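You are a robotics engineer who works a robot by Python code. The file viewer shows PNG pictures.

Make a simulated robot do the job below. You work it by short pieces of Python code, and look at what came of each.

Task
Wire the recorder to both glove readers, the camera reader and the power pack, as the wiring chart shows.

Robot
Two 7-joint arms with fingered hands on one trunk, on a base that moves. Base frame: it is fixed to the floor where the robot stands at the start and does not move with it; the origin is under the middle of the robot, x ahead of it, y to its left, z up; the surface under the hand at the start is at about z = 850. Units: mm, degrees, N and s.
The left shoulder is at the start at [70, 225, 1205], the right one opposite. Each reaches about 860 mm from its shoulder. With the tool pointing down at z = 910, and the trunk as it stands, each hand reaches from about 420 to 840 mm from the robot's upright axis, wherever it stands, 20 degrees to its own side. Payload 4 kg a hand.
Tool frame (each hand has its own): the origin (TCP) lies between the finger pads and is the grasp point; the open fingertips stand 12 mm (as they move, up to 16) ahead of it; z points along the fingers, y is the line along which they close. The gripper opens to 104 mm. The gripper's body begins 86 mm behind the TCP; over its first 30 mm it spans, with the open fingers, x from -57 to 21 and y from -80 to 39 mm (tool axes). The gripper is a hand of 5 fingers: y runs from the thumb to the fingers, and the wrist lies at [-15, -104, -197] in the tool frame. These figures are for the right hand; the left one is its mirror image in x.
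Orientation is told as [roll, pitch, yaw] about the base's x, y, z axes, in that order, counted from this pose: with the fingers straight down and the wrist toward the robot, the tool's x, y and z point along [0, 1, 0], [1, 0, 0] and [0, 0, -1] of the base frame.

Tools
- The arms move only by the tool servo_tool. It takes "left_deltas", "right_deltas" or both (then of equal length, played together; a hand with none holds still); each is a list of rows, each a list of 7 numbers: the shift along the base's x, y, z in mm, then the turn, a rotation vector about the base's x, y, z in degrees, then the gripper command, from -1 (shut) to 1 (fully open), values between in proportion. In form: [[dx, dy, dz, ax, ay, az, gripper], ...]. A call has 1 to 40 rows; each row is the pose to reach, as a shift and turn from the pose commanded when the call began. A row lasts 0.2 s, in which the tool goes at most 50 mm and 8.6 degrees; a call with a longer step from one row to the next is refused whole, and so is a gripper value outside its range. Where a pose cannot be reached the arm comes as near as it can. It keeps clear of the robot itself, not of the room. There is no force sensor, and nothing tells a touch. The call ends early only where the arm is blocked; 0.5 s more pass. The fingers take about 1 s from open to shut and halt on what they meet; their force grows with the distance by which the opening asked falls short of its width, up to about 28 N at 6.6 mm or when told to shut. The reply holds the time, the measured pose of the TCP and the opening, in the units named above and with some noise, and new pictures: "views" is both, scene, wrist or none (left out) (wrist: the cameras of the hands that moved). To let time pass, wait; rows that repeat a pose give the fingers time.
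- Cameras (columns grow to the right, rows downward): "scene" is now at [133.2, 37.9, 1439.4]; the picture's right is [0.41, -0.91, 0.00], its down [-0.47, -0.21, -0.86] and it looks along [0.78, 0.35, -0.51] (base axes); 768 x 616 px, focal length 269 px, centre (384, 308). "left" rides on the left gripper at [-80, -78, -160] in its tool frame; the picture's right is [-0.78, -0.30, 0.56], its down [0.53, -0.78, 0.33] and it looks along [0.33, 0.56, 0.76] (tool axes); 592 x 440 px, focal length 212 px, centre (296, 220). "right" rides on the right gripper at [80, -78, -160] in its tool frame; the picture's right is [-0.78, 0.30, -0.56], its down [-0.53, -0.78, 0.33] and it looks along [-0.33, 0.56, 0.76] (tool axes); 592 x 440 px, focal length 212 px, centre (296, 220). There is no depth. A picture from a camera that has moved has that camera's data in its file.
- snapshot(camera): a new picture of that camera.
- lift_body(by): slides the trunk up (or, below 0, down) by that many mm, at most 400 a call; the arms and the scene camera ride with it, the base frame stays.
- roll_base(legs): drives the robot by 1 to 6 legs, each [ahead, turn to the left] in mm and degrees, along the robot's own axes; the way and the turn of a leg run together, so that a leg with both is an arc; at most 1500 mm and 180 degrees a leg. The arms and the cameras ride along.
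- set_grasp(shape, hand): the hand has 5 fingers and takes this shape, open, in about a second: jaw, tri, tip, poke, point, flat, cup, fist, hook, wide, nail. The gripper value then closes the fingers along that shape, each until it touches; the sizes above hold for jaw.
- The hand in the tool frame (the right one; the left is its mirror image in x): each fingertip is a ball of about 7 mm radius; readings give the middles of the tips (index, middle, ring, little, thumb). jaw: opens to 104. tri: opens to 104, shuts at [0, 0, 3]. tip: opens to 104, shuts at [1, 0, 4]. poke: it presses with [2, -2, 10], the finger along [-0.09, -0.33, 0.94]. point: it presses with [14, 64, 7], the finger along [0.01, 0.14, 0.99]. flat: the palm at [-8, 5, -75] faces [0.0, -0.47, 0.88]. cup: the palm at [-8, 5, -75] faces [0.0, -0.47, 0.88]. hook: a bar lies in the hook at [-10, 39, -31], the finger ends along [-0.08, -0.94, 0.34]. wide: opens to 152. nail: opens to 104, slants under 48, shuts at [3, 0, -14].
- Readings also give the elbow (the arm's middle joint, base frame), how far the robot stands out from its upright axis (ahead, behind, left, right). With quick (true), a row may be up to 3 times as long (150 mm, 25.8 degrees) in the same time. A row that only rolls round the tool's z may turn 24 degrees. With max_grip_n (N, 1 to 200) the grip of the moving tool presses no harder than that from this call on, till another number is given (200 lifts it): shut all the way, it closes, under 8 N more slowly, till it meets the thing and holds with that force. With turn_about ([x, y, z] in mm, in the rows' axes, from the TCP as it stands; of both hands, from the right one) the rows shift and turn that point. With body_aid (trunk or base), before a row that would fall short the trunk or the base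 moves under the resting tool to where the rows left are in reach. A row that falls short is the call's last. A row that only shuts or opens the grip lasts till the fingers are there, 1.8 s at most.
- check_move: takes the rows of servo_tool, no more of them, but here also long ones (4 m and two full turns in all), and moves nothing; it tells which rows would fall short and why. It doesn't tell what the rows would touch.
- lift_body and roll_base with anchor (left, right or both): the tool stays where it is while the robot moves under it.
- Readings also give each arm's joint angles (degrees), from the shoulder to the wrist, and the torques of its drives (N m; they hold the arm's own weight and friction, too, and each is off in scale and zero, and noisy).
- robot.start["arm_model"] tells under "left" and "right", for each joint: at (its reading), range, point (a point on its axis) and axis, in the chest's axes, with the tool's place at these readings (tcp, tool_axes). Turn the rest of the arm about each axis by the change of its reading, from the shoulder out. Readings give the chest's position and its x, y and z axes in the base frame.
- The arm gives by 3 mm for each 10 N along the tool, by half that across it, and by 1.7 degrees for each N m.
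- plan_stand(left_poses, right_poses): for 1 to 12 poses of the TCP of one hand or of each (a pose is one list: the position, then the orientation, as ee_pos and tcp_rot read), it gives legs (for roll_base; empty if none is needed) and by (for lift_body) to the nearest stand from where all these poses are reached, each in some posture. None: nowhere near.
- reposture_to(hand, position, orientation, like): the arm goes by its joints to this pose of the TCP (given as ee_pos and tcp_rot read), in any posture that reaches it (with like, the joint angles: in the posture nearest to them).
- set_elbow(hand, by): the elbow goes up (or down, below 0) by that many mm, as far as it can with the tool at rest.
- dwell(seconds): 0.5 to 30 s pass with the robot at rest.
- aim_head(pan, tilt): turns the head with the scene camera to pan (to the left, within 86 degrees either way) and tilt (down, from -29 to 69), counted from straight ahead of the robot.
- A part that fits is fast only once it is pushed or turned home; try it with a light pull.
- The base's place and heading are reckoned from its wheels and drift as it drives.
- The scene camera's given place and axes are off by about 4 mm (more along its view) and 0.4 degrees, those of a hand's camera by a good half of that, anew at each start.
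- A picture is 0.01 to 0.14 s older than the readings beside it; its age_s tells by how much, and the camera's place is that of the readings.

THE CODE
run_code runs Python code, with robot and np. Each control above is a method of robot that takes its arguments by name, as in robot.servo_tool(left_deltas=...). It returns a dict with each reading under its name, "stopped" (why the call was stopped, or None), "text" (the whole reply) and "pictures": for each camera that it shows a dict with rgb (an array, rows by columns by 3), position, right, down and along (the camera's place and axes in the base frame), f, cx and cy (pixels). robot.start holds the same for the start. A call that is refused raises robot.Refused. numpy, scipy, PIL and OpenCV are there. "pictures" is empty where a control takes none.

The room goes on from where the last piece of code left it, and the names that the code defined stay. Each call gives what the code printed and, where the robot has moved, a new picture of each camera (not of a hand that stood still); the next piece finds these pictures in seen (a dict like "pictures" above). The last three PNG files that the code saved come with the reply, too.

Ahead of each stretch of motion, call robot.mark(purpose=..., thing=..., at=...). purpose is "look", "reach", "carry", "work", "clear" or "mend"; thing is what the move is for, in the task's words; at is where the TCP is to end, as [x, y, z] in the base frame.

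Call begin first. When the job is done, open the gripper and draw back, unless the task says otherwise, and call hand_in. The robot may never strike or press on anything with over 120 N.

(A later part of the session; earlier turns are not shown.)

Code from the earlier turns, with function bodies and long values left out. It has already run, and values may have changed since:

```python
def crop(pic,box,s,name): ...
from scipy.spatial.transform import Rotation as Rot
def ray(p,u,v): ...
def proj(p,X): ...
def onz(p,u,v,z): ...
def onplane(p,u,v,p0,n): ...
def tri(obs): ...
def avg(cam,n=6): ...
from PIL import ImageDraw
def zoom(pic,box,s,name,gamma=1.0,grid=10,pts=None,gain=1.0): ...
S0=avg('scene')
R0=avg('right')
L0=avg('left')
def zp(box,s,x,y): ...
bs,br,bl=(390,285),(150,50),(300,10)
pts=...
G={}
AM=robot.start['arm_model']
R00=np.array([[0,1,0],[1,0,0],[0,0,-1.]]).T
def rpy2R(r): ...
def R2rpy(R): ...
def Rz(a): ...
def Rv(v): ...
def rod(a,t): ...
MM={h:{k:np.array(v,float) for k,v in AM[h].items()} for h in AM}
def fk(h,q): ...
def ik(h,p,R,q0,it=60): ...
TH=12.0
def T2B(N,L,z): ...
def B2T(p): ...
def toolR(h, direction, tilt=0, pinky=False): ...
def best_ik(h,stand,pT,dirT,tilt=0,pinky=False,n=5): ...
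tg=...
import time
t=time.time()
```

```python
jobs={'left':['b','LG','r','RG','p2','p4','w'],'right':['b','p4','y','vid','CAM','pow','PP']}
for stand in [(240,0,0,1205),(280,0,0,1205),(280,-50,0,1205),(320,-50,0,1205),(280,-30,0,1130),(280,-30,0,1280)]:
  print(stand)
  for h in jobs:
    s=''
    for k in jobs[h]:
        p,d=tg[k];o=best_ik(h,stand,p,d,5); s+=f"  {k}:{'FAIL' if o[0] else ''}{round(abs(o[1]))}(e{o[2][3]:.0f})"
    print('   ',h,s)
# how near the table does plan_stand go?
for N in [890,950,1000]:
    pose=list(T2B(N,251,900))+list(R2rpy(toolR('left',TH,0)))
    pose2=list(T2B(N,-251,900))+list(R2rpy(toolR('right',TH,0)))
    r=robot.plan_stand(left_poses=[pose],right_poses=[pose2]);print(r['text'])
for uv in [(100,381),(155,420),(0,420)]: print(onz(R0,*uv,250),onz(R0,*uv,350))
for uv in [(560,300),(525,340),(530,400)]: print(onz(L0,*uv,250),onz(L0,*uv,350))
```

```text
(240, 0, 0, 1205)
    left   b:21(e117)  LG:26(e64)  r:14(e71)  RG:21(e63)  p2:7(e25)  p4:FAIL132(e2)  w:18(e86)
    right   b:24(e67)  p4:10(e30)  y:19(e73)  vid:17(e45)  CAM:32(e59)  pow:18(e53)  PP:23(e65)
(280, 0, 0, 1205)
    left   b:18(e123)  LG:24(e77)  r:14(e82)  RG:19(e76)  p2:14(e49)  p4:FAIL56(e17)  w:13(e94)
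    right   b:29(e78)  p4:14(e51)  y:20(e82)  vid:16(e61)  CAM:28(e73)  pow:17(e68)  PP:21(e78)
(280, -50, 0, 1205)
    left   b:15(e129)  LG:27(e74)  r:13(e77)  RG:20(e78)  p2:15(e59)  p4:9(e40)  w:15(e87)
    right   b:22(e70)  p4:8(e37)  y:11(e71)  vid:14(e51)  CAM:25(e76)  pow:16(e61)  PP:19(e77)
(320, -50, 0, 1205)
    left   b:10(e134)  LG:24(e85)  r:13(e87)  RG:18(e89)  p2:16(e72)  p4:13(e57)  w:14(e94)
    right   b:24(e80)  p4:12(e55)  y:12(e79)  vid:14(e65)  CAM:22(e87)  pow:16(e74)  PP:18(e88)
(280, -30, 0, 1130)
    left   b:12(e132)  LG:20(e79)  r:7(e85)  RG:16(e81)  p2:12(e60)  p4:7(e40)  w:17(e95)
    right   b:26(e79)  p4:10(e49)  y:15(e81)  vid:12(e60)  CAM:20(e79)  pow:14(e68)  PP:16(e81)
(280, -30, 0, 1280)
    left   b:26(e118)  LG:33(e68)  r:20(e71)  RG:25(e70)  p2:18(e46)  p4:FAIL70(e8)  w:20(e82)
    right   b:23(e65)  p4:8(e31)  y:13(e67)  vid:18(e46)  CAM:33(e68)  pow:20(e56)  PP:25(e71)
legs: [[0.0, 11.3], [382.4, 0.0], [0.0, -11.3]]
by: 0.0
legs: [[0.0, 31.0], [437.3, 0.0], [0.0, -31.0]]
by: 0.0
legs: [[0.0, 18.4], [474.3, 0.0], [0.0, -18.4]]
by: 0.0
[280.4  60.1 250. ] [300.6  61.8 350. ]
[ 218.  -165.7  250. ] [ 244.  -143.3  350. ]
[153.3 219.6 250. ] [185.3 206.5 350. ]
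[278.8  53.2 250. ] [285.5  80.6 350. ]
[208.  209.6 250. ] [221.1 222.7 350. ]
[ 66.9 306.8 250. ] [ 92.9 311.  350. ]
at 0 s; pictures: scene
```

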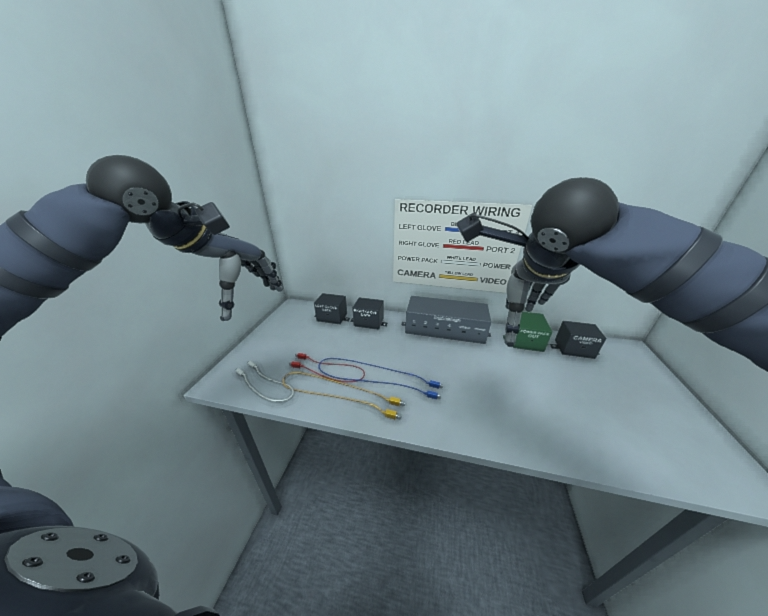

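```python
robot.mark(purpose='reach',thing='blue lead',at=[621,545,1190])
r=robot.roll_base(legs=[[293,12]])
print(r['text'])
ps=[robot.snapshot(camera='left') for i in range(6)]
print(ps[0].keys())
for p in ps: print(p['pictures']['left']['position'],np.round(p['pictures']['left']['along']*1000,1))
```

```text
time: 2.6
left_ee_pos: [633.6, 545.5, 1189.5]
left_tcp_rot: [-0.1, 0.0, 12.0]
left_finger_gap: 103.6
left_shape: jaw
left_fingertips: [[-6.1, 57.6, 2.9], [11.3, 59.6, 3.7], [27.9, 59.9, -0.1], [42.8, 56.7, -19.2], [0.0, -58.9, 2.5]]
left_joint angles: [27.1, 92.5, 6.6, 113.3, 91.0, -86.1, 23.7]
left_joint torques: [7.39, 9.32, 6.33, -1.28, -0.4, 0.51, 0.11]
left_elbow: [264.0, 592.4, 1227.3]
right_ee_pos: [868.8, 149.0, 1174.5]
right_tcp_rot: [0.0, 0.0, 11.9]
right_finger_gap: 103.6
right_shape: jaw
right_fingertips: [[6.3, 57.6, 3.2], [-11.2, 59.2, 4.0], [-28.1, 59.6, -0.4], [-42.1, 56.6, -19.5], [-0.6, -58.8, 2.6]]
right_joint angles: [99.1, 15.9, -72.3, 89.6, -117.1, 98.3, -112.5]
right_joint torques: [17.5, 1.02, 6.83, 0.14, -0.66, -0.22, 0.0]
right_elbow: [742.7, -178.1, 1262.6]
trunk travel left (down, up): [-700.0, 240.0]
robot x, y, heading: [300.8, 36.0, 11.9]
stands out: [654.0, 270.0, 620.0, 367.0]
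chest position: [302.4, 32.8, 1205.4]
chest axes: [[0.9783, 0.2071, 0.0004], [-0.2071, 0.9783, 0.0], [-0.0004, -0.0001, 1.0]]
head pan, tilt: [24.4, 31.0]
dict_keys(['stopped', 'text', 'taken', 'pictures'])
[ 573.3  451.1 1349.1] [ 474.5  441.9 -761.3]
[ 573.3  451.1 1349.1] [ 474.5  441.9 -761.3]
[ 573.3  451.1 1349.1] [ 474.5  441.9 -761.3]
[ 573.3  451.1 1349.1] [ 474.5  441.9 -761.3]
[ 573.3  451.1 1349.1] [ 474.5  441.9 -761.3]
[ 573.3  451.1 1349.1] [ 474.5  441.9 -761.3]
at 3 s; pictures: scene, right, left
```

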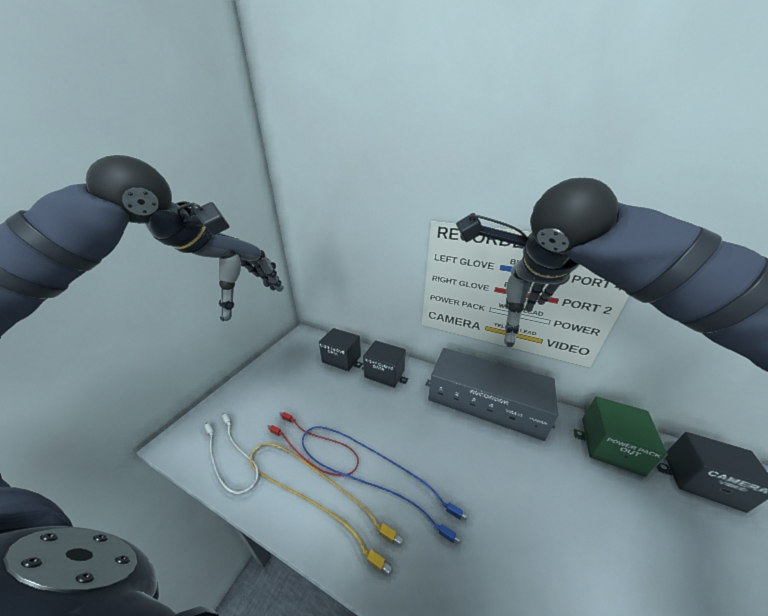

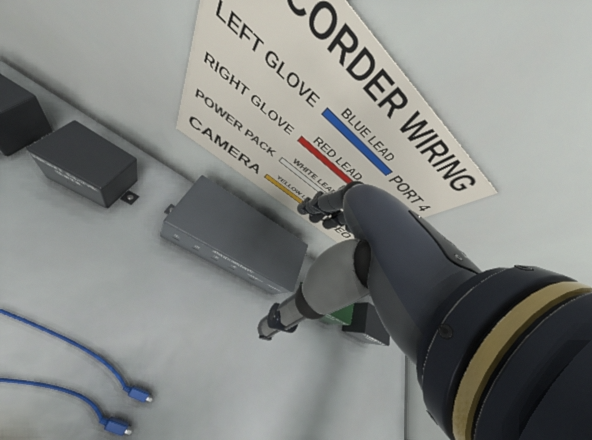

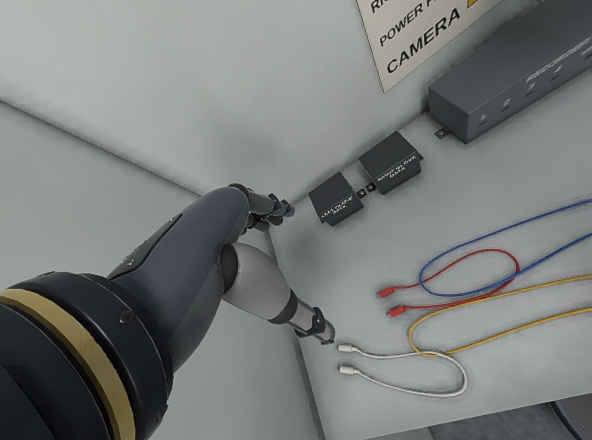

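```python
S1=avg('scene');R1=avg('right');L1=avg('left')
zoom(S1,(355,490,480,585),9,'a.png',0.9)
zoom(R1,(90,375,165,440),14,'b.png',0.9)
zoom(L1,(325,275,475,405),8,'c.png',1.0)
```

```text
at 3 s; pictures: a.png, b.png, c.png
```

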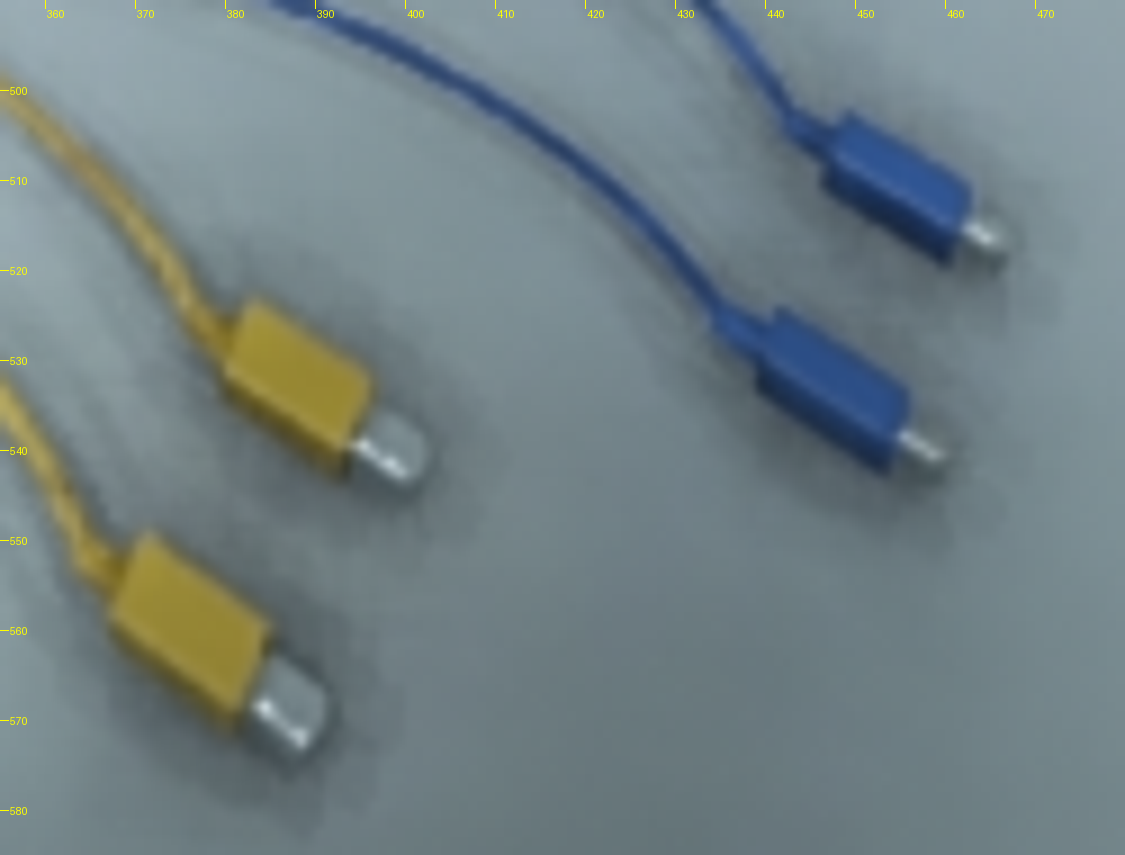

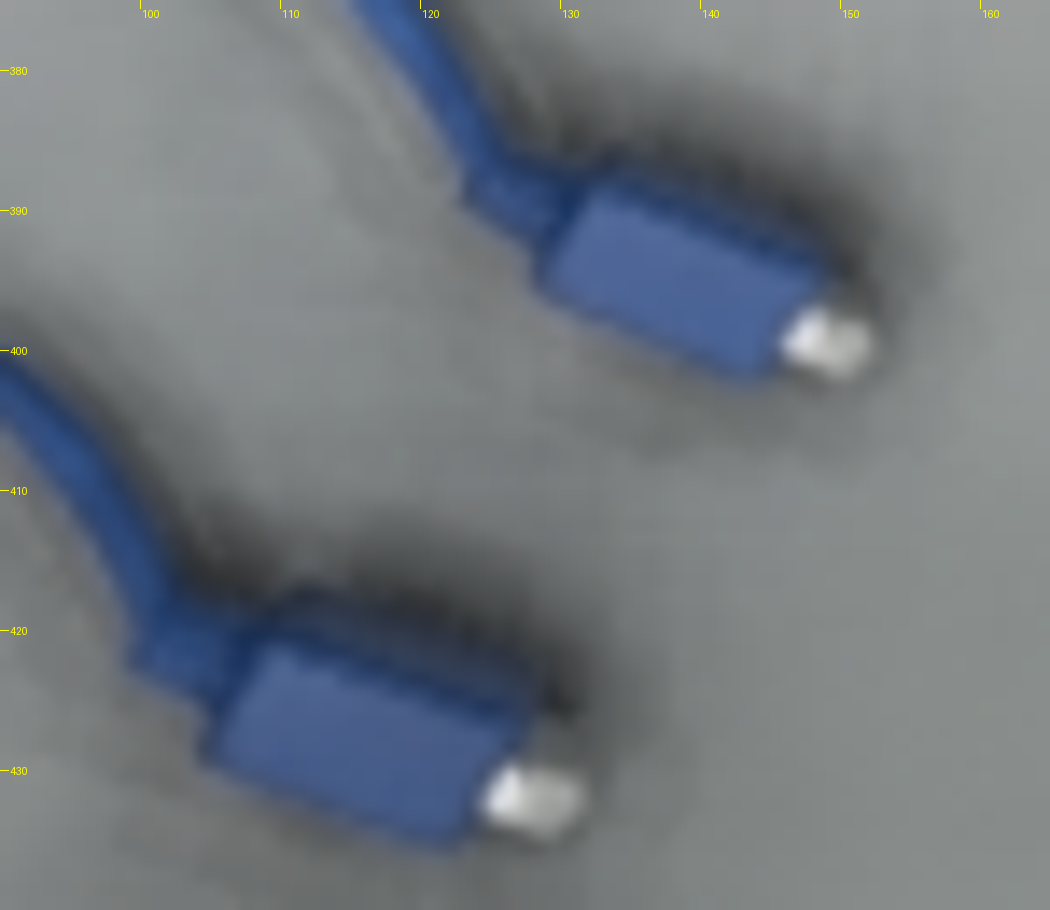

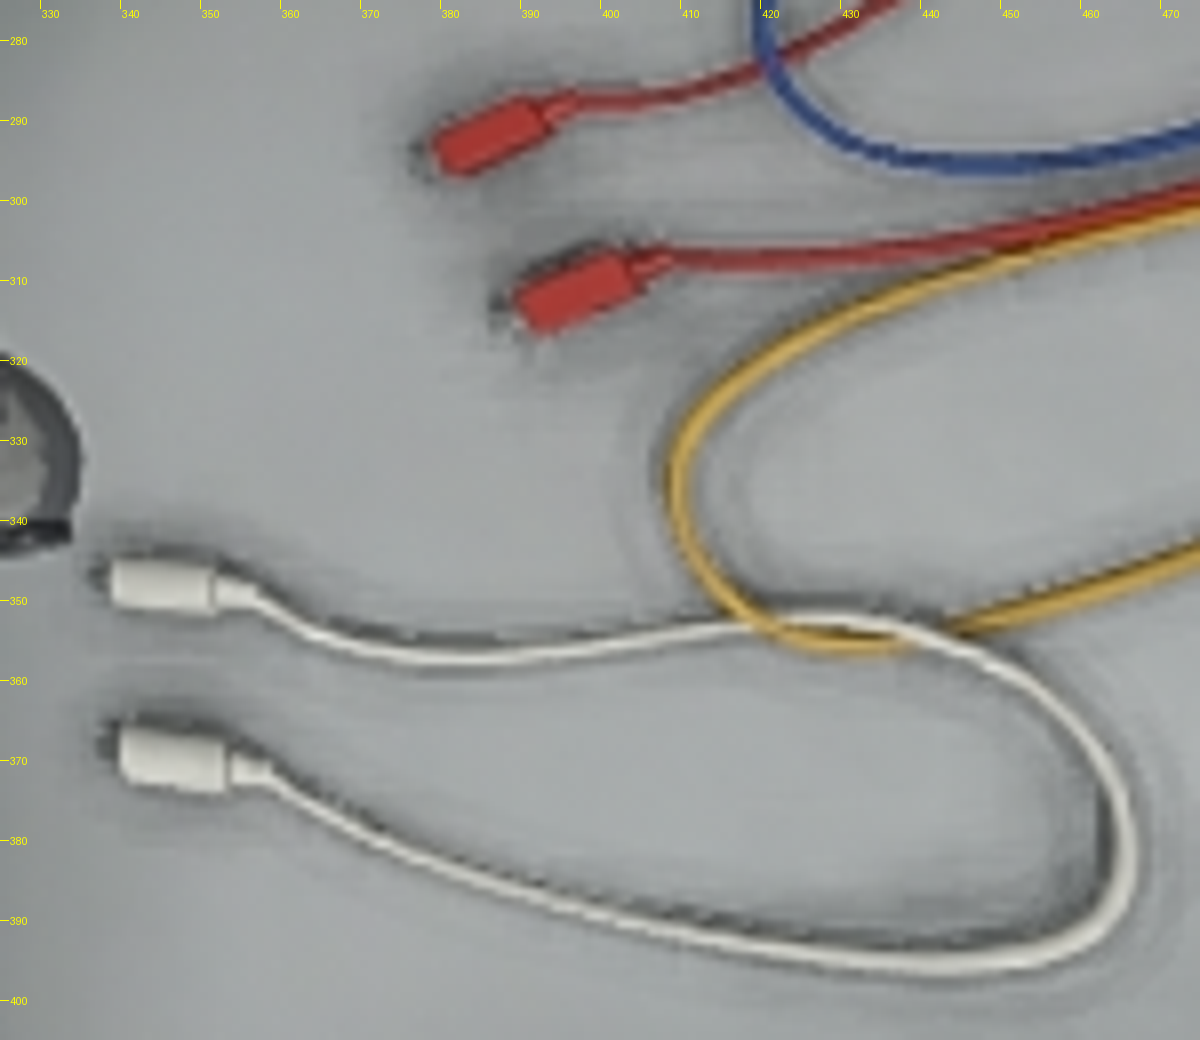

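```python
src=r'''
import numpy as np, cv2
from scipy.ndimage import map_coordinates, gaussian_filter1d
from scipy.spatial.transform import Rotation as Rot
SG=np.array([[a,b,c] for a in(-1,1) for b in(-1,1) for c in(-1,1)],float)
EDG=[]
for ax in range(3):
    o=[i for i in range(3) if i!=ax]
    for s0 in(-1,1):
        for s1 in(-1,1):
            a=np.zeros(3);a[o[0]]=s0;a[o[1]]=s1;b=a.copy();a[ax]=-1;b[ax]=1
            EDG.append((a,b,(o[0],s0),(o[1],s1)))
def camRt(p): 
    R=np.array([p['right'],p['down'],p['along']],float).T
    u,s,vt=np.linalg.svd(R);return u@vt,np.array(p['position'],float)
def pj(C,X):
    R,t,f,cx,cy=C;d=(X-t)@R
    return np.stack([cx+f*d[...,0]/d[...,2],cy+f*d[...,1]/d[...,2]],-1),d[...,2]
def sil_edges(C,B):
    c,R,h,r=B;o=R.T@(C[1]-c);out=[]
    for i,(a,b,f0,f1) in enumerate(EDG):
        v0=o[f0[0]]*f0[1]>h[f0[0]]-r;v1=o[f1[0]]*f1[1]>h[f1[0]]-r
        if v0!=v1: out.append(i)
    return out
def edge_res(C,B,ei,uv):
    # signed distance (px, outward +) of image points from the outline of rounded box B along edges ei
    c,R,h,r=B
    A=np.array([e[0] for e in EDG])[ei]*(h-r)@R.T+c;Bb=np.array([e[1] for e in EDG])[ei]*(h-r)@R.T+c
    Rc,t,f,cx,cy=C
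    n=np.cross(A-t,Bb-t);n/=np.linalg.norm(n,axis=1)[:,None]
    n*=-np.sign(n@(c-t))[:,None]
    d=np.c_[(uv[:,0]-cx)/f,(uv[:,1]-cy)/f,np.ones(len(uv))]
    nc=n@Rc
    e=(Bb-A);e/=np.linalg.norm(e,axis=1)[:,None]
    dw=d@Rc.T
    pa=(A-t)-((A-t)*e).sum(1)[:,None]*e;pd=dw-(dw*e).sum(1)[:,None]*e
    depth=np.linalg.norm(pa,axis=1)/np.linalg.norm(pd,axis=1)
    return f*((d*nc).sum(1)-r/depth)/np.linalg.norm(nc[:,:2],axis=1)
def hits(C,X,B,shrink=0):
    c,R,h,r=B;o=R.T@(C[1]-c);d=(X-C[1])@R
    with np.errstate(all='ignore'):
        t1=(-(h-shrink)-o)/d;t2=((h-shrink)-o)/d
    a=np.minimum(t1,t2).max(1);b=np.maximum(t1,t2).min(1)
    return (a<b)&(b>0)
def find_edges(C,B,ch,rng=2.5,step=3.,thr=8,others=(),skip=None,margin=2.5,mask=None):
    c,R,h,r=B;H,W=ch.shape;E=[];U=[];S=[]
    cc,_=pj(C,c)
    for i in sil_edges(C,B):
        if skip and skip(i): continue
        a=R@(EDG[i][0]*(h-r))+c;b=R@(EDG[i][1]*(h-r))+c
        (pa,pb),z=pj(C,np.array([a,b]))
        if z.min()<20: continue
        Ln=np.linalg.norm(pb-pa)
        if Ln<2*margin+1: continue
        n=int(min(max(1,(Ln-2*margin)//step+1),14))
        s=np.linspace(margin/Ln,1-margin/Ln,n) if n>1 else np.array([.5])
        X=a+s[:,None]*(b-a);p,z=pj(C,X);tg=(pb-pa)/Ln;nr=np.array([-tg[1],tg[0]])
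        if nr@(pa-cc)<0:nr=-nr
        p=p-nr*edge_res(C,B,np.full(n,i),p)[:,None]
        ok=(p[:,0]>5)&(p[:,0]<W-5)&(p[:,1]>5)&(p[:,1]<H-5)
        for O in others: ok&=~hits(C,X,O,-6)
        off=np.arange(-rng-1.5,rng+1.51,.25)
        for q in p[ok]:
            if mask is not None and mask[int(q[1]),int(q[0])]: continue
            g=q[None,None]+off[:,None,None]*nr+np.array([-1,-.5,0,.5,1])[None,:,None]*tg
            pr=map_coordinates(ch,[g[...,1]-.5,g[...,0]-.5],order=3,prefilter=False,mode='nearest').mean(1)
            d=gaussian_filter1d(pr,1.5,order=1)*4
            k=6+np.argmax(d[6:-6])
            if d[k]<thr or d[k]<d[k-1] or d[k]<d[k+1]: continue
            x=off[k]+.25*.5*(d[k-1]-d[k+1])/(d[k-1]-2*d[k]+d[k+1]-1e-9)
            E.append(i);U.append(q+x*nr);S.append(d[k])
    return np.array(E,int),np.array(U).reshape(-1,2),np.array(S)
def outline(C,B):
    c,R,h,r=B;out=[]
    for a,b,_,_ in EDG:
        p,z=pj(C,np.array([R@(a*h)+c,R@(b*h)+c]))
        if z.min()>20: out.append(p)
    return out
'''
open('vis.py','w').write(src);exec(src)
from scipy.ndimage import spline_filter
def lum(p): return p['f32']@np.array([.299,.587,.114])
for k,uv in {'LG fl':(321,362),'LG fr':(347,371),'RG fl':(365,377),'RG fr':(396,388),'REC fl':(429,398),'REC fr':(543,440),'PP fl':(589,456),'PP fr':(646,476),'CAM fl':(680,487),'CAM fr':(748,512)}.items(): print(k,B2T(onz(S1,*uv,850)))
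zoom(S1,(310,320,570,450),5,'a.png',0.7,grid=20)
zoom(S1,(560,385,768,520),6,'b.png',0.7,grid=20)
```

```text
LG fl [942.4 456.9 850. ]
LG fr [942.  360.3 850. ]
RG fl [942.6 298.3 850. ]
RG fr [941.2 197.9 850. ]
REC fl [945.5 102.2 850. ]
REC fr [ 936.6 -176.   850. ]
PP fl [ 936.1 -267.3  850. ]
PP fr [ 935.3 -368.   850. ]
CAM fl [ 937.  -423.2  850. ]
CAM fr [ 933.4 -520.4  850. ]
at 3 s; pictures: a.png, b.png
```

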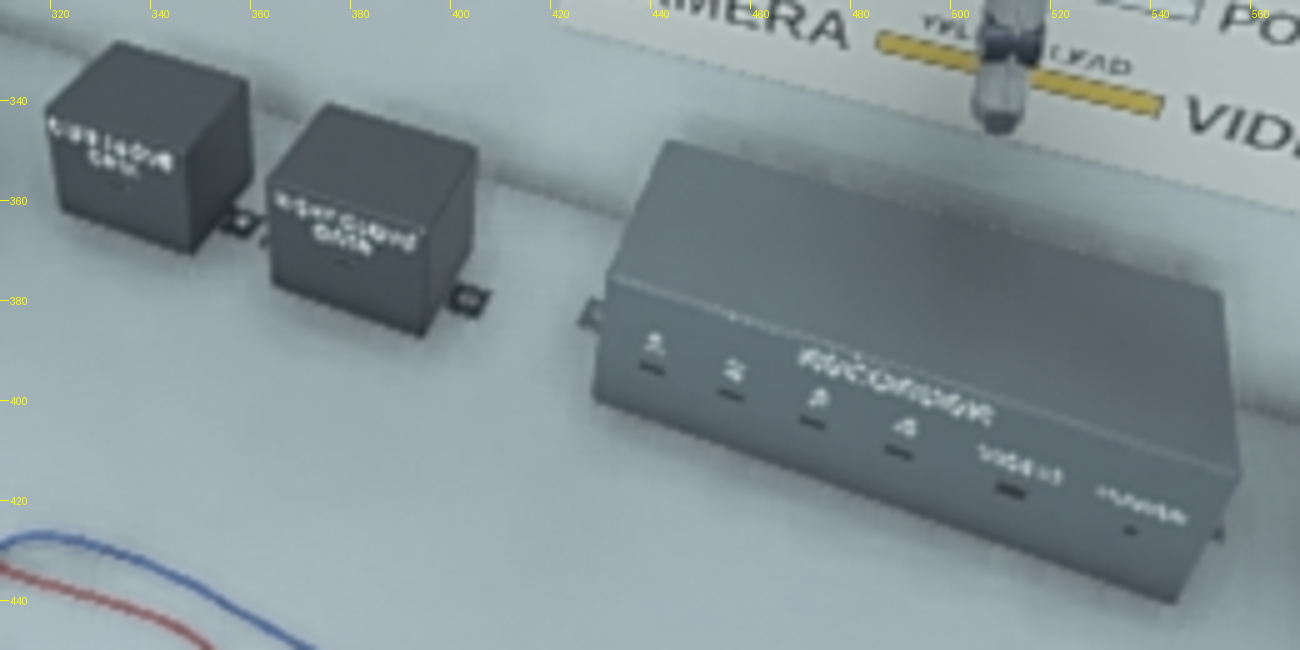

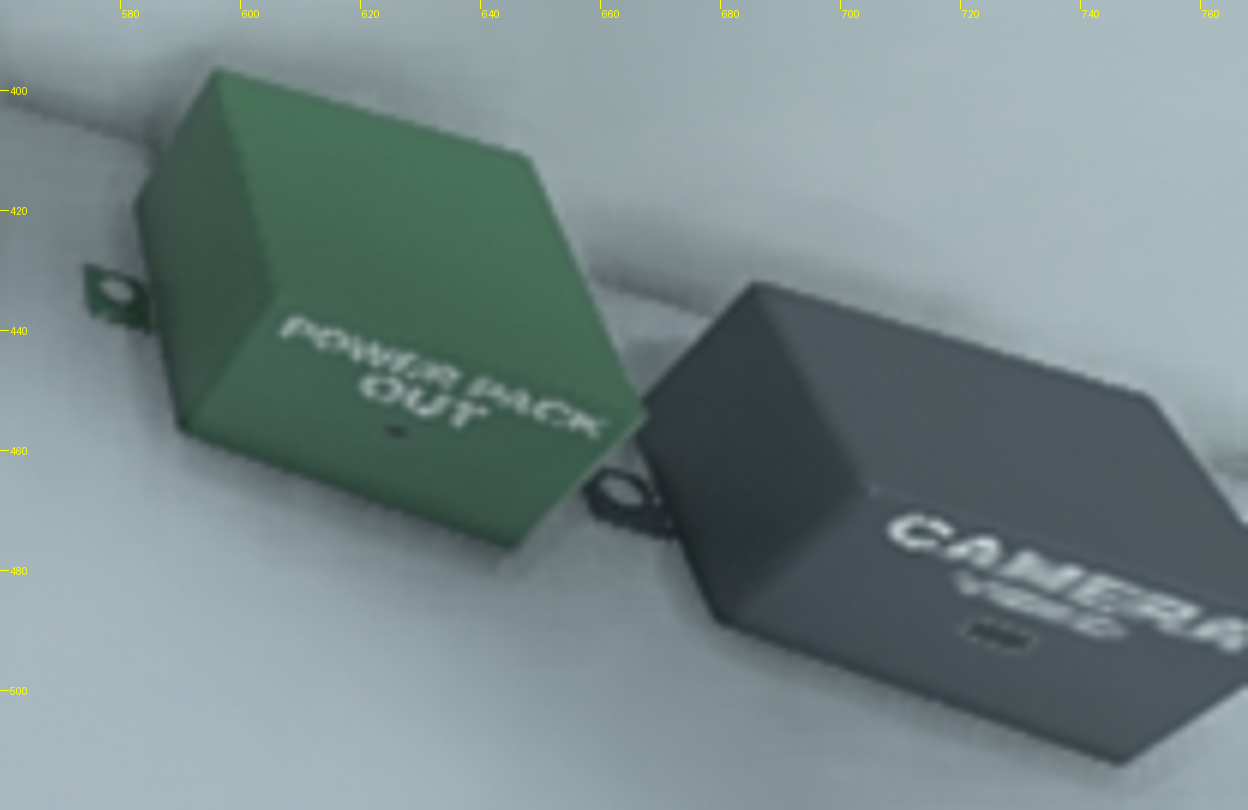

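```python
src2=r'''
from scipy.ndimage import spline_filter
from scipy.optimize import least_squares
PAR={};PRI={};VIEWS={};OBS={}
def par(k,v,sig=None,mean=None):
    PAR[k]=np.array(v,float)
    if sig is not None: PRI[k]=(np.array(v if mean is None else mean,float),np.array(sig,float)*np.ones(len(v)))
def add_view(name,pic,cam,stand=1,sp=.4,sr=.06):
    VIEWS[name]=dict(pic=pic,cam=cam,stand=stand,Rt=camRt(pic),ch={});par('v_'+name,np.zeros(6),[sr]*3+[sp]*3)
def rv(v):
    t=np.radians(v);a=np.linalg.norm(t)
    if a<1e-12:return np.eye(3)
    k=t/a;K=np.array([[0,-k[2],k[1]],[k[2],0,-k[0]],[-k[1],k[0],0]]);return np.eye(3)+np.sin(a)*K+(1-np.cos(a))*K@K
def rz(a): return rv([0,0,a])
def cam(name,P=None):
    P=P or PAR;V=VIEWS[name];R,t=V['Rt'];m=P['m_'+V['cam']];e=P['v_'+name];s=P['s_%s'%V['stand']]
    t=t+R@m[3:]+e[3:];R=rv(e[:3])@R@rv(m[:3])
    Q=rz(s[2]);t=Q@t+[s[0],s[1],0];R=Q@R
    p=V['pic'];return (R,t,p['f'],p['cx'],p['cy'])
PLUGT={}
def body(k,P=None):
    P=P or PAR;z0=P['table'][0]
    if k in PLUGT:
        x,y,yaw=P['p_'+k];l,w,h,r=P['d_'+PLUGT[k]]
        return (np.array([x,y,z0+h/2]),rz(yaw),np.array([l,w,h])/2,r)
    N,L,w,h,d,dy=P['b_'+k];R=rz(P['table'][1]+dy)
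    c=rz(P['table'][1])@np.array([N,L,z0+h/2])+R@[d/2,0,0]
    return (c,R,np.array([d,w,h])/2,P['bevel'][0])
PORTB={'p1':'REC','p2':'REC','p3':'REC','p4':'REC','vid':'REC','pow':'REC','LG':'LG','RG':'RG','PP':'PP','CAM':'CAM'}
def point(k,P=None):
    P=P or PAR
    if k in PORTB:
        c,R,h,r=body(PORTB[k],P);y,z=P['o_'+k];return c+R@[-h[0],y,z-h[2]]
    return P['x_'+k]
def bdeps(k): return ['table','p_'+k,'d_'+PLUGT[k]] if k in PLUGT else ['table','b_'+k,'bevel']
def vdeps(v): V=VIEWS[v];return ['m_'+V['cam'],'v_'+v,'s_%s'%V['stand']]
def obs_pt(v,k,uv,sig=.3):
    uv=np.array(uv,float)
    OBS[(v,'pt',k)]=(vdeps(v)+(bdeps(PORTB[k])+['o_'+k] if k in PORTB else ['x_'+k]),lambda P:(pj(cam(v,P),point(k,P))[0]-uv)/sig,uv)
def obs_corner(v,k,sg,uv,sig=1.):
    uv=np.array(uv,float)
    def f(P):
        c,R,h,r=body(k,P);return (pj(cam(v,P),c+R@(h*sg))[0]-uv)/sig
    OBS[(v,'c',k,tuple(sg))]=(vdeps(v)+bdeps(k),f,uv)
def chan(v,kind):
    V=VIEWS[v]
    if kind not in V['ch']:
        a=V['pic']['f32'];Y=a@np.array([.299,.587,.114])
        c={'dark':Y,'white':-Y,'blue':-(a[...,2]-a[...,0])*1.5,'red':-(a[...,0]-a[...,1]),'yellow':-(a[...,0]-a[...,2])}[kind]
        V['ch'][kind]=spline_filter(c,3)
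    return V['ch'][kind]
BOXES=['LG','RG','REC','PP','CAM']
def obs_edges(v,k,rng=2.,sig=.3,thr=8,skip=None,mask=None):
    kind=PLUGT.get(k,'dark');C=cam(v)
    if mask is None: mask=VIEWS[v].get('mask')
    E,U,S=find_edges(C,body(k),chan(v,kind),rng,3. if k not in PLUGT else 2.,thr,[body(o) for o in BOXES if o!=k] if k not in PLUGT else [],skip,2.5 if k not in PLUGT else 1.5,mask)
    OBS.pop((v,'e',k),None)
    if len(E)<2: return 0
    bk='eb_'+VIEWS[v]['cam'];j=1 if k in PLUGT else 0
    low=np.array([EDG[e][0][2]<0 and EDG[e][1][2]<0 for e in E])
    w=np.where(low,.4,1.)/sig/np.sqrt(np.maximum(1,np.bincount(E)[E]/4))
    OBS[(v,'e',k)]=(vdeps(v)+bdeps(k)+[bk],lambda P:(edge_res(cam(v,P),body(k,P),E,U)-P[bk][j]-low*P[bk][2+j])*w,U)
    return len(E)
def solve(free=None,it=6,verbose=True,c=1.5):
    used=set(d for o in OBS.values() for d in o[0])
    keys=[k for k in PAR if k in used and (free is None or k in free) and not (k in PRI and PRI[k][1].max()==0)]
    ix={};n=0
    for k in keys: ix[k]=n;n+=len(PAR[k])
    for _ in range(it):
        H=np.zeros((n,n));g=np.zeros(n);allr=[]
        for deps,f,_u in OBS.values():
            ds=[d for d in dict.fromkeys(deps) if d in ix]
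            if not ds: continue
            r0=f(PAR);cols=[];J=[]
            for d in ds:
                for i in range(len(PAR[d])):
                    PAR[d][i]+=1e-3;J.append((f(PAR)-r0)/1e-3);PAR[d][i]-=1e-3;cols.append(ix[d]+i)
            J=np.array(J);w=1/(1+(r0/c)**2)
            H[np.ix_(cols,cols)]+=(J*w)@J.T;g[cols]+=J@(w*r0);allr.append(r0)
        for k in keys:
            s=slice(ix[k],ix[k]+len(PAR[k]))
            if k in PRI:
                m,sg=PRI[k];H[s,s]+=np.diag(1/sg**2);g[s]+=(PAR[k]-m)/sg**2
            else: H[s,s]+=np.eye(len(PAR[k]))*1e-4
        dx=-np.linalg.solve(H,g)
        for k in keys: PAR[k]+=dx[ix[k]:ix[k]+len(PAR[k])]
    r=np.concatenate(allr);cov=np.linalg.inv(H)
    global SD,COV,IX
    SD={k:np.sqrt(np.diag(cov))[ix[k]:ix[k]+len(PAR[k])] for k in keys};COV=cov;IX=ix
    if verbose: print('n',len(r),'median',np.median(np.abs(r)).round(2),'>3:',(np.abs(r)>3).sum(),'step',np.abs(dx).max().round(3))
def show(*ks):
    for k in PAR:
        if any(k.startswith(a) for a in ks): print(k,' '.join('%.2f'%x for x in PAR[k]),'+-',' '.join('%.2f'%x for x in SD.get(k,[])))
'''
open('ba.py','w').write(src2);exec(src2)
par('table',[850,12],[3,2]);par('bevel',[1.5],[1])
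par('m_scene',np.zeros(6),[.35]*3+[3,3,5])
for c in['left','right']: par('m_'+c,np.zeros(6),[.22]*3+[2,2,3])
for c in['left','right','scene']: par('eb_'+c,np.zeros(4),[.15,.25,.4,.4])
par('s_1',[0,0,0],[0,0,0]);par('s_0',[0,0,0],[15,15,1])
for n,p,c,s in [('S0',S0,'scene',0),('R0',R0,'right',0),('L0',L0,'left',0),('S1',S1,'scene',1),('R1',R1,'right',1),('L1',L1,'left',1)]: add_view(n,p,c,s)
for k,v in {'LG':[930,402,100,88,90,0],'RG':[930,248,100,88,90,0],'REC':[930,-38,280,94,120,0],'PP':[930,-315,100,88,110,0],'CAM':[930,-468,100,88,90,0]}.items(): par('b_'+k,v,[30,30,20,20,30,.3])
for k,y in {'p1':110,'p2':70,'p3':30,'p4':-10,'vid':-60,'pow':-110,'LG':0,'RG':0,'PP':0,'CAM':0}.items(): par('o_'+k,[y,41],[5,5])
for k in ['p1','p2','p3','p4','vid','pow']:
    a,b,c=pts[k];obs_pt('S0',k,zp(bs,10,*a));obs_pt('R0',k,zp(br,8,*b));obs_pt('L0',k,zp(bl,8,*c))
for k,xy in {'p1':(652,367),'p2':(731,394),'p3':(813,423),'p4':(899,452),'vid':(1011,490),'pow':(1131,530),'LG':(120,185),'RG':(345,263)}.items(): obs_pt('S1',k,zp((310,320),5,*xy))
obs_pt('S1','PP',zp((560,385),6,396,431));obs_pt('S1','CAM',zp((560,385),6,998,634))
for k,uv in {'LG':(327.5,314.4),'RG':(365.5,319.3),'PP':(532,340.4),'CAM':(583.5,346.9)}.items(): obs_pt('S0',k,uv)
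for k,sg in {'BL':(-1,1,-1),'BR':(-1,-1,-1),'TL':(-1,1,1),'TR':(-1,-1,1),'TLb':(1,1,1),'TRb':(1,-1,1)}.items():
    a,b,c=pts[k];obs_corner('S0','REC',sg,zp(bs,10,*a));obs_corner('R0','REC',sg,zp(br,8,*b));obs_corner('L0','REC',sg,zp(bl,8,*c))
def corners(v,k,box,s,d):
    for nm,xy in d.items(): obs_corner(v,k,{'BL':(-1,1,-1),'BR':(-1,-1,-1),'TL':(-1,1,1),'TR':(-1,-1,1),'TLb':(1,1,1),'TRb':(1,-1,1)}[nm],zp(box,s,*xy))
corners('S1','LG',(310,320),5,{'BL':(60,210),'BR':(190,256),'TL':(46,108),'TLb':(119,40),'TRb':(250,80)})
corners('S1','RG',(310,320),5,{'BL':(272,285),'BR':(425,338),'TL':(267,178),'TLb':(328,102),'TRb':(480,148)})
corners('S1','REC',(310,320),5,{'BL':(592,400),'BR':(1176,604),'TL':(608,273),'TR':(1242,474),'TLb':(667,140),'TRb':(1222,292)})
corners('S1','PP',(560,385),6,{'BL':(178,432),'BR':(517,550),'TR':(648,413),'TLb':(216,66),'TRb':(528,155)})
corners('S1','CAM',(560,385),6,{'BL':(715,622),'BR':(1124,767),'TLb':(753,280),'TRb':(1150,393)})
corners('L0','RG',(245,120),10,{'BL':(605,565),'BR':(822,345),'TLb':(363,315),'TRb':(578,83)})
corners('L0','LG',(245,120),10,{'BR':(492,682),'TLb':(57,652),'TRb':(252,437)})
corners('S0','CAM',(500,305),10,{'BL':(622,492),'BR':(953,538),'TR':(1066,333),'TLb':(628,158),'TRb':(955,192)})
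corners('S0','PP',(500,305),10,{'BR':(447,468),'TR':(522,262),'TRb':(432,90)})
solve(it=5,c=30);solve()
show('table','m_','s_0','b_','o_')
```

```text
n 180 median 0.18 >3: 0 step 0.0
n 180 median 0.18 >3: 0 step 0.0
table 848.57 11.59 +- 2.62 0.34
m_scene -0.39 -0.03 -0.05 0.28 2.40 2.41 +- 0.15 0.19 0.17 2.63 2.27 3.22
m_left 0.16 -0.05 -0.14 -0.69 -0.84 -1.37 +- 0.17 0.17 0.16 1.81 1.77 2.35
m_right 0.00 -0.06 0.06 0.05 -0.03 -1.73 +- 0.18 0.19 0.18 1.82 1.77 2.21
s_0 5.52 1.94 -0.28 +- 2.09 3.28 0.17
b_LG 931.90 405.05 97.06 80.92 77.92 -0.03 +- 3.99 6.48 2.65 3.21 3.93 0.29
b_RG 931.98 253.26 97.86 82.04 76.15 -0.03 +- 3.55 6.11 2.17 3.21 4.16 0.29
b_REC 930.32 -33.52 278.54 92.20 117.53 -0.03 +- 2.97 6.00 1.94 1.43 2.23 0.26
b_PP 929.87 -310.38 98.17 82.93 107.39 0.04 +- 3.72 6.65 1.67 2.15 2.67 0.28
b_CAM 929.57 -461.48 97.72 81.60 78.01 0.01 +- 4.12 7.20 1.46 1.87 1.89 0.29
o_p1 110.98 39.10 +- 0.92 1.20
o_p2 70.69 39.12 +- 0.79 1.16
o_p3 30.18 39.01 +- 0.70 1.13
o_p4 -10.35 38.91 +- 0.67 1.13
o_vid -60.78 38.92 +- 0.74 1.15
o_pow -111.28 38.94 +- 0.90 1.20
o_LG -0.40 38.94 +- 1.85 2.09
o_RG 1.25 37.82 +- 1.45 1.85
o_PP -1.00 38.65 +- 1.01 1.63
o_CAM -0.95 39.26 +- 0.99 1.53
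at 3 s; pictures: none, as the robot has not moved
```

```python
def conz(v,uv,z):
    R,t,f,cx,cy=cam(v);d=R@[(uv[0]-cx)/f,(uv[1]-cy)/f,1];return t+d*(z-t[2])/d[2]
for k in [k for k in OBS if k[1]=='c']: del OBS[k]
for it in range(2):
    for v in VIEWS:
        for k in BOXES: obs_edges(v,k,1.5)
    solve(it=4)
for t,d in {'blue':[30,16,11,1],'red':[30,16,11,1],'yellow':[34,20,11,1],'white':[30,14,11,1]}.items(): par('d_'+t,d,[5,4,4,.5])
for k,(v,uv,yaw,t) in {'b1':('S1',(454.7,510.7),-80,'blue'),'b2':('S1',(447.5,533.3),-80,'blue'),'y1':('S1',(388,533),-80,'yellow'),'y2':('S1',(376,560),-80,'yellow'),
  'r1':('L1',(386.3,292),95,'red'),'r2':('L1',(397,311.3),95,'red'),'w1':('L1',(345.5,348),70,'white'),'w2':('L1',(346.7,369.7),70,'white')}.items():
    X=conz(v,uv,PAR['table'][0]+5.5);PLUGT[k]=t;par('p_'+k,[X[0],X[1],yaw],[10,10,20])
for it in range(4):
    for v in VIEWS:
        for k in PLUGT:
            if v=='L0' and k[0]=='w': continue
            obs_edges(v,k,2.5 if it<2 else 1.5,thr=6)
    solve(it=3,free=None if it>1 else [k for k in PAR if k[:2] in('p_',)])
show('table','m_','s_0','b_','o_','p_','d_','eb','bev')
def overlay(v,box,s,name,ks=None,gamma=.8,extra=None,grid=10):
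    im=zoom(VIEWS[v]['pic'],box,s,None,gamma,grid);d=ImageDraw.Draw(im);C=cam(v)
    T=lambda p:((p[0]-box[0])*s,(p[1]-box[1])*s)
    for k in (ks if ks is not None else BOXES+list(PLUGT)):
        for p in outline(C,body(k)): d.line([T(p[0]),T(p[1])],fill=(0,255,0))
        if (v,'e',k) in OBS:
            for u in OBS[(v,'e',k)][2]: x,y=T(u);d.ellipse([x-2,y-2,x+2,y+2],fill=(255,0,255))
    for k in PORTB:
        x,y=T(pj(C,point(k))[0]);d.line([(x-4,y),(x+4,y)],fill=(255,255,0));d.line([(x,y-4),(x,y+4)],fill=(255,255,0))
    for X in (extra if extra is not None else []):
        x,y=T(pj(C,np.array(X))[0]);d.line([(x-4,y),(x+4,y)],fill=(255,0,0));d.line([(x,y-4),(x,y+4)],fill=(255,0,0))
    if name: im.save(name)
    return im
overlay('S1',(355,490,480,585),9,'a.png');overlay('L1',(290,0,592,400),3,'b.png',grid=50);overlay('S1',(190,310,768,540),2.4,'c.png',grid=50)
```

```text
n 1048 median 0.13 >3: 7 step 0.067
n 1038 median 0.13 >3: 6 step 0.003
n 447 median 2.18 >3: 127 step 0.894
n 416 median 1.94 >3: 117 step 1.464
n 1356 median 0.14 >3: 7 step 0.195
n 1354 median 0.14 >3: 7 step 0.046
table 849.13 11.55 +- 2.39 0.22
bevel 2.51 +- 0.62
m_scene -0.27 0.04 -0.18 0.49 3.08 4.21 +- 0.10 0.13 0.10 1.61 1.69 2.31
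m_left 0.31 -0.01 -0.22 -0.85 -0.30 -1.34 +- 0.12 0.11 0.12 1.53 1.44 1.65
m_right 0.01 -0.03 0.05 0.42 -0.52 -1.41 +- 0.11 0.10 0.11 1.54 1.44 1.59
eb_left -0.00 -0.14 -0.01 -0.13 +- 0.06 0.14 0.15 0.23
eb_right -0.03 -0.12 0.24 -0.49 +- 0.07 0.15 0.17 0.24
eb_scene 0.00 -0.05 0.01 -0.39 +- 0.06 0.12 0.16 0.20
s_0 6.93 1.65 -0.23 +- 1.36 1.23 0.06
b_LG 931.50 404.21 98.90 83.51 78.86 0.07 +- 2.34 3.83 0.68 0.80 0.79 0.24
b_RG 931.44 253.31 98.99 83.73 78.82 -0.05 +- 2.11 3.62 0.60 0.77 0.60 0.22
b_REC 931.43 -33.20 280.32 94.04 119.29 0.05 +- 1.97 3.71 1.39 0.81 0.81 0.19
b_PP 931.29 -309.15 98.85 84.41 108.49 -0.06 +- 2.26 4.35 0.71 0.90 0.91 0.25
b_CAM 931.46 -460.45 98.63 83.76 78.87 -0.05 +- 2.47 4.79 0.74 0.86 0.67 0.25
o_p1 110.67 40.39 +- 0.66 0.86
o_p2 70.50 40.48 +- 0.53 0.85
o_p3 30.09 40.41 +- 0.43 0.84
o_p4 -10.34 40.41 +- 0.42 0.83
o_vid -60.61 40.53 +- 0.51 0.83
o_pow -110.98 40.66 +- 0.68 0.84
o_LG -1.41 40.78 +- 0.91 1.26
o_RG -0.03 40.19 +- 0.87 1.11
o_PP -0.92 40.64 +- 0.57 1.08
o_CAM -0.43 41.16 +- 0.56 1.02
d_blue 26.66 9.47 15.63 1.08 +- 0.46 0.53 0.91 0.46
d_red 26.70 10.41 15.05 1.14 +- 1.24 0.65 1.05 0.49
d_yellow 27.14 19.42 15.06 1.00 +- 0.56 3.86 0.93 0.50
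d_white 31.90 10.15 9.46 1.05 +- 1.37 0.56 1.39 0.49
p_b1 690.93 127.70 -84.48 +- 1.59 1.64 0.95
p_b2 651.91 123.84 -84.33 +- 1.57 1.64 0.93
p_y1 587.30 206.86 -81.39 +- 2.39 1.48 1.04
p_y2 546.79 201.58 -82.21 +- 2.41 1.50 0.92
p_r1 631.08 545.56 102.00 +- 1.67 1.88 1.76
p_r2 591.94 536.78 102.43 +- 1.67 1.85 1.57
p_w1 538.42 660.50 80.33 +- 1.83 2.26 1.32
p_w2 500.06 667.20 79.10 +- 1.90 2.27 1.40
at 3 s; pictures: a.png, b.png, c.png
```

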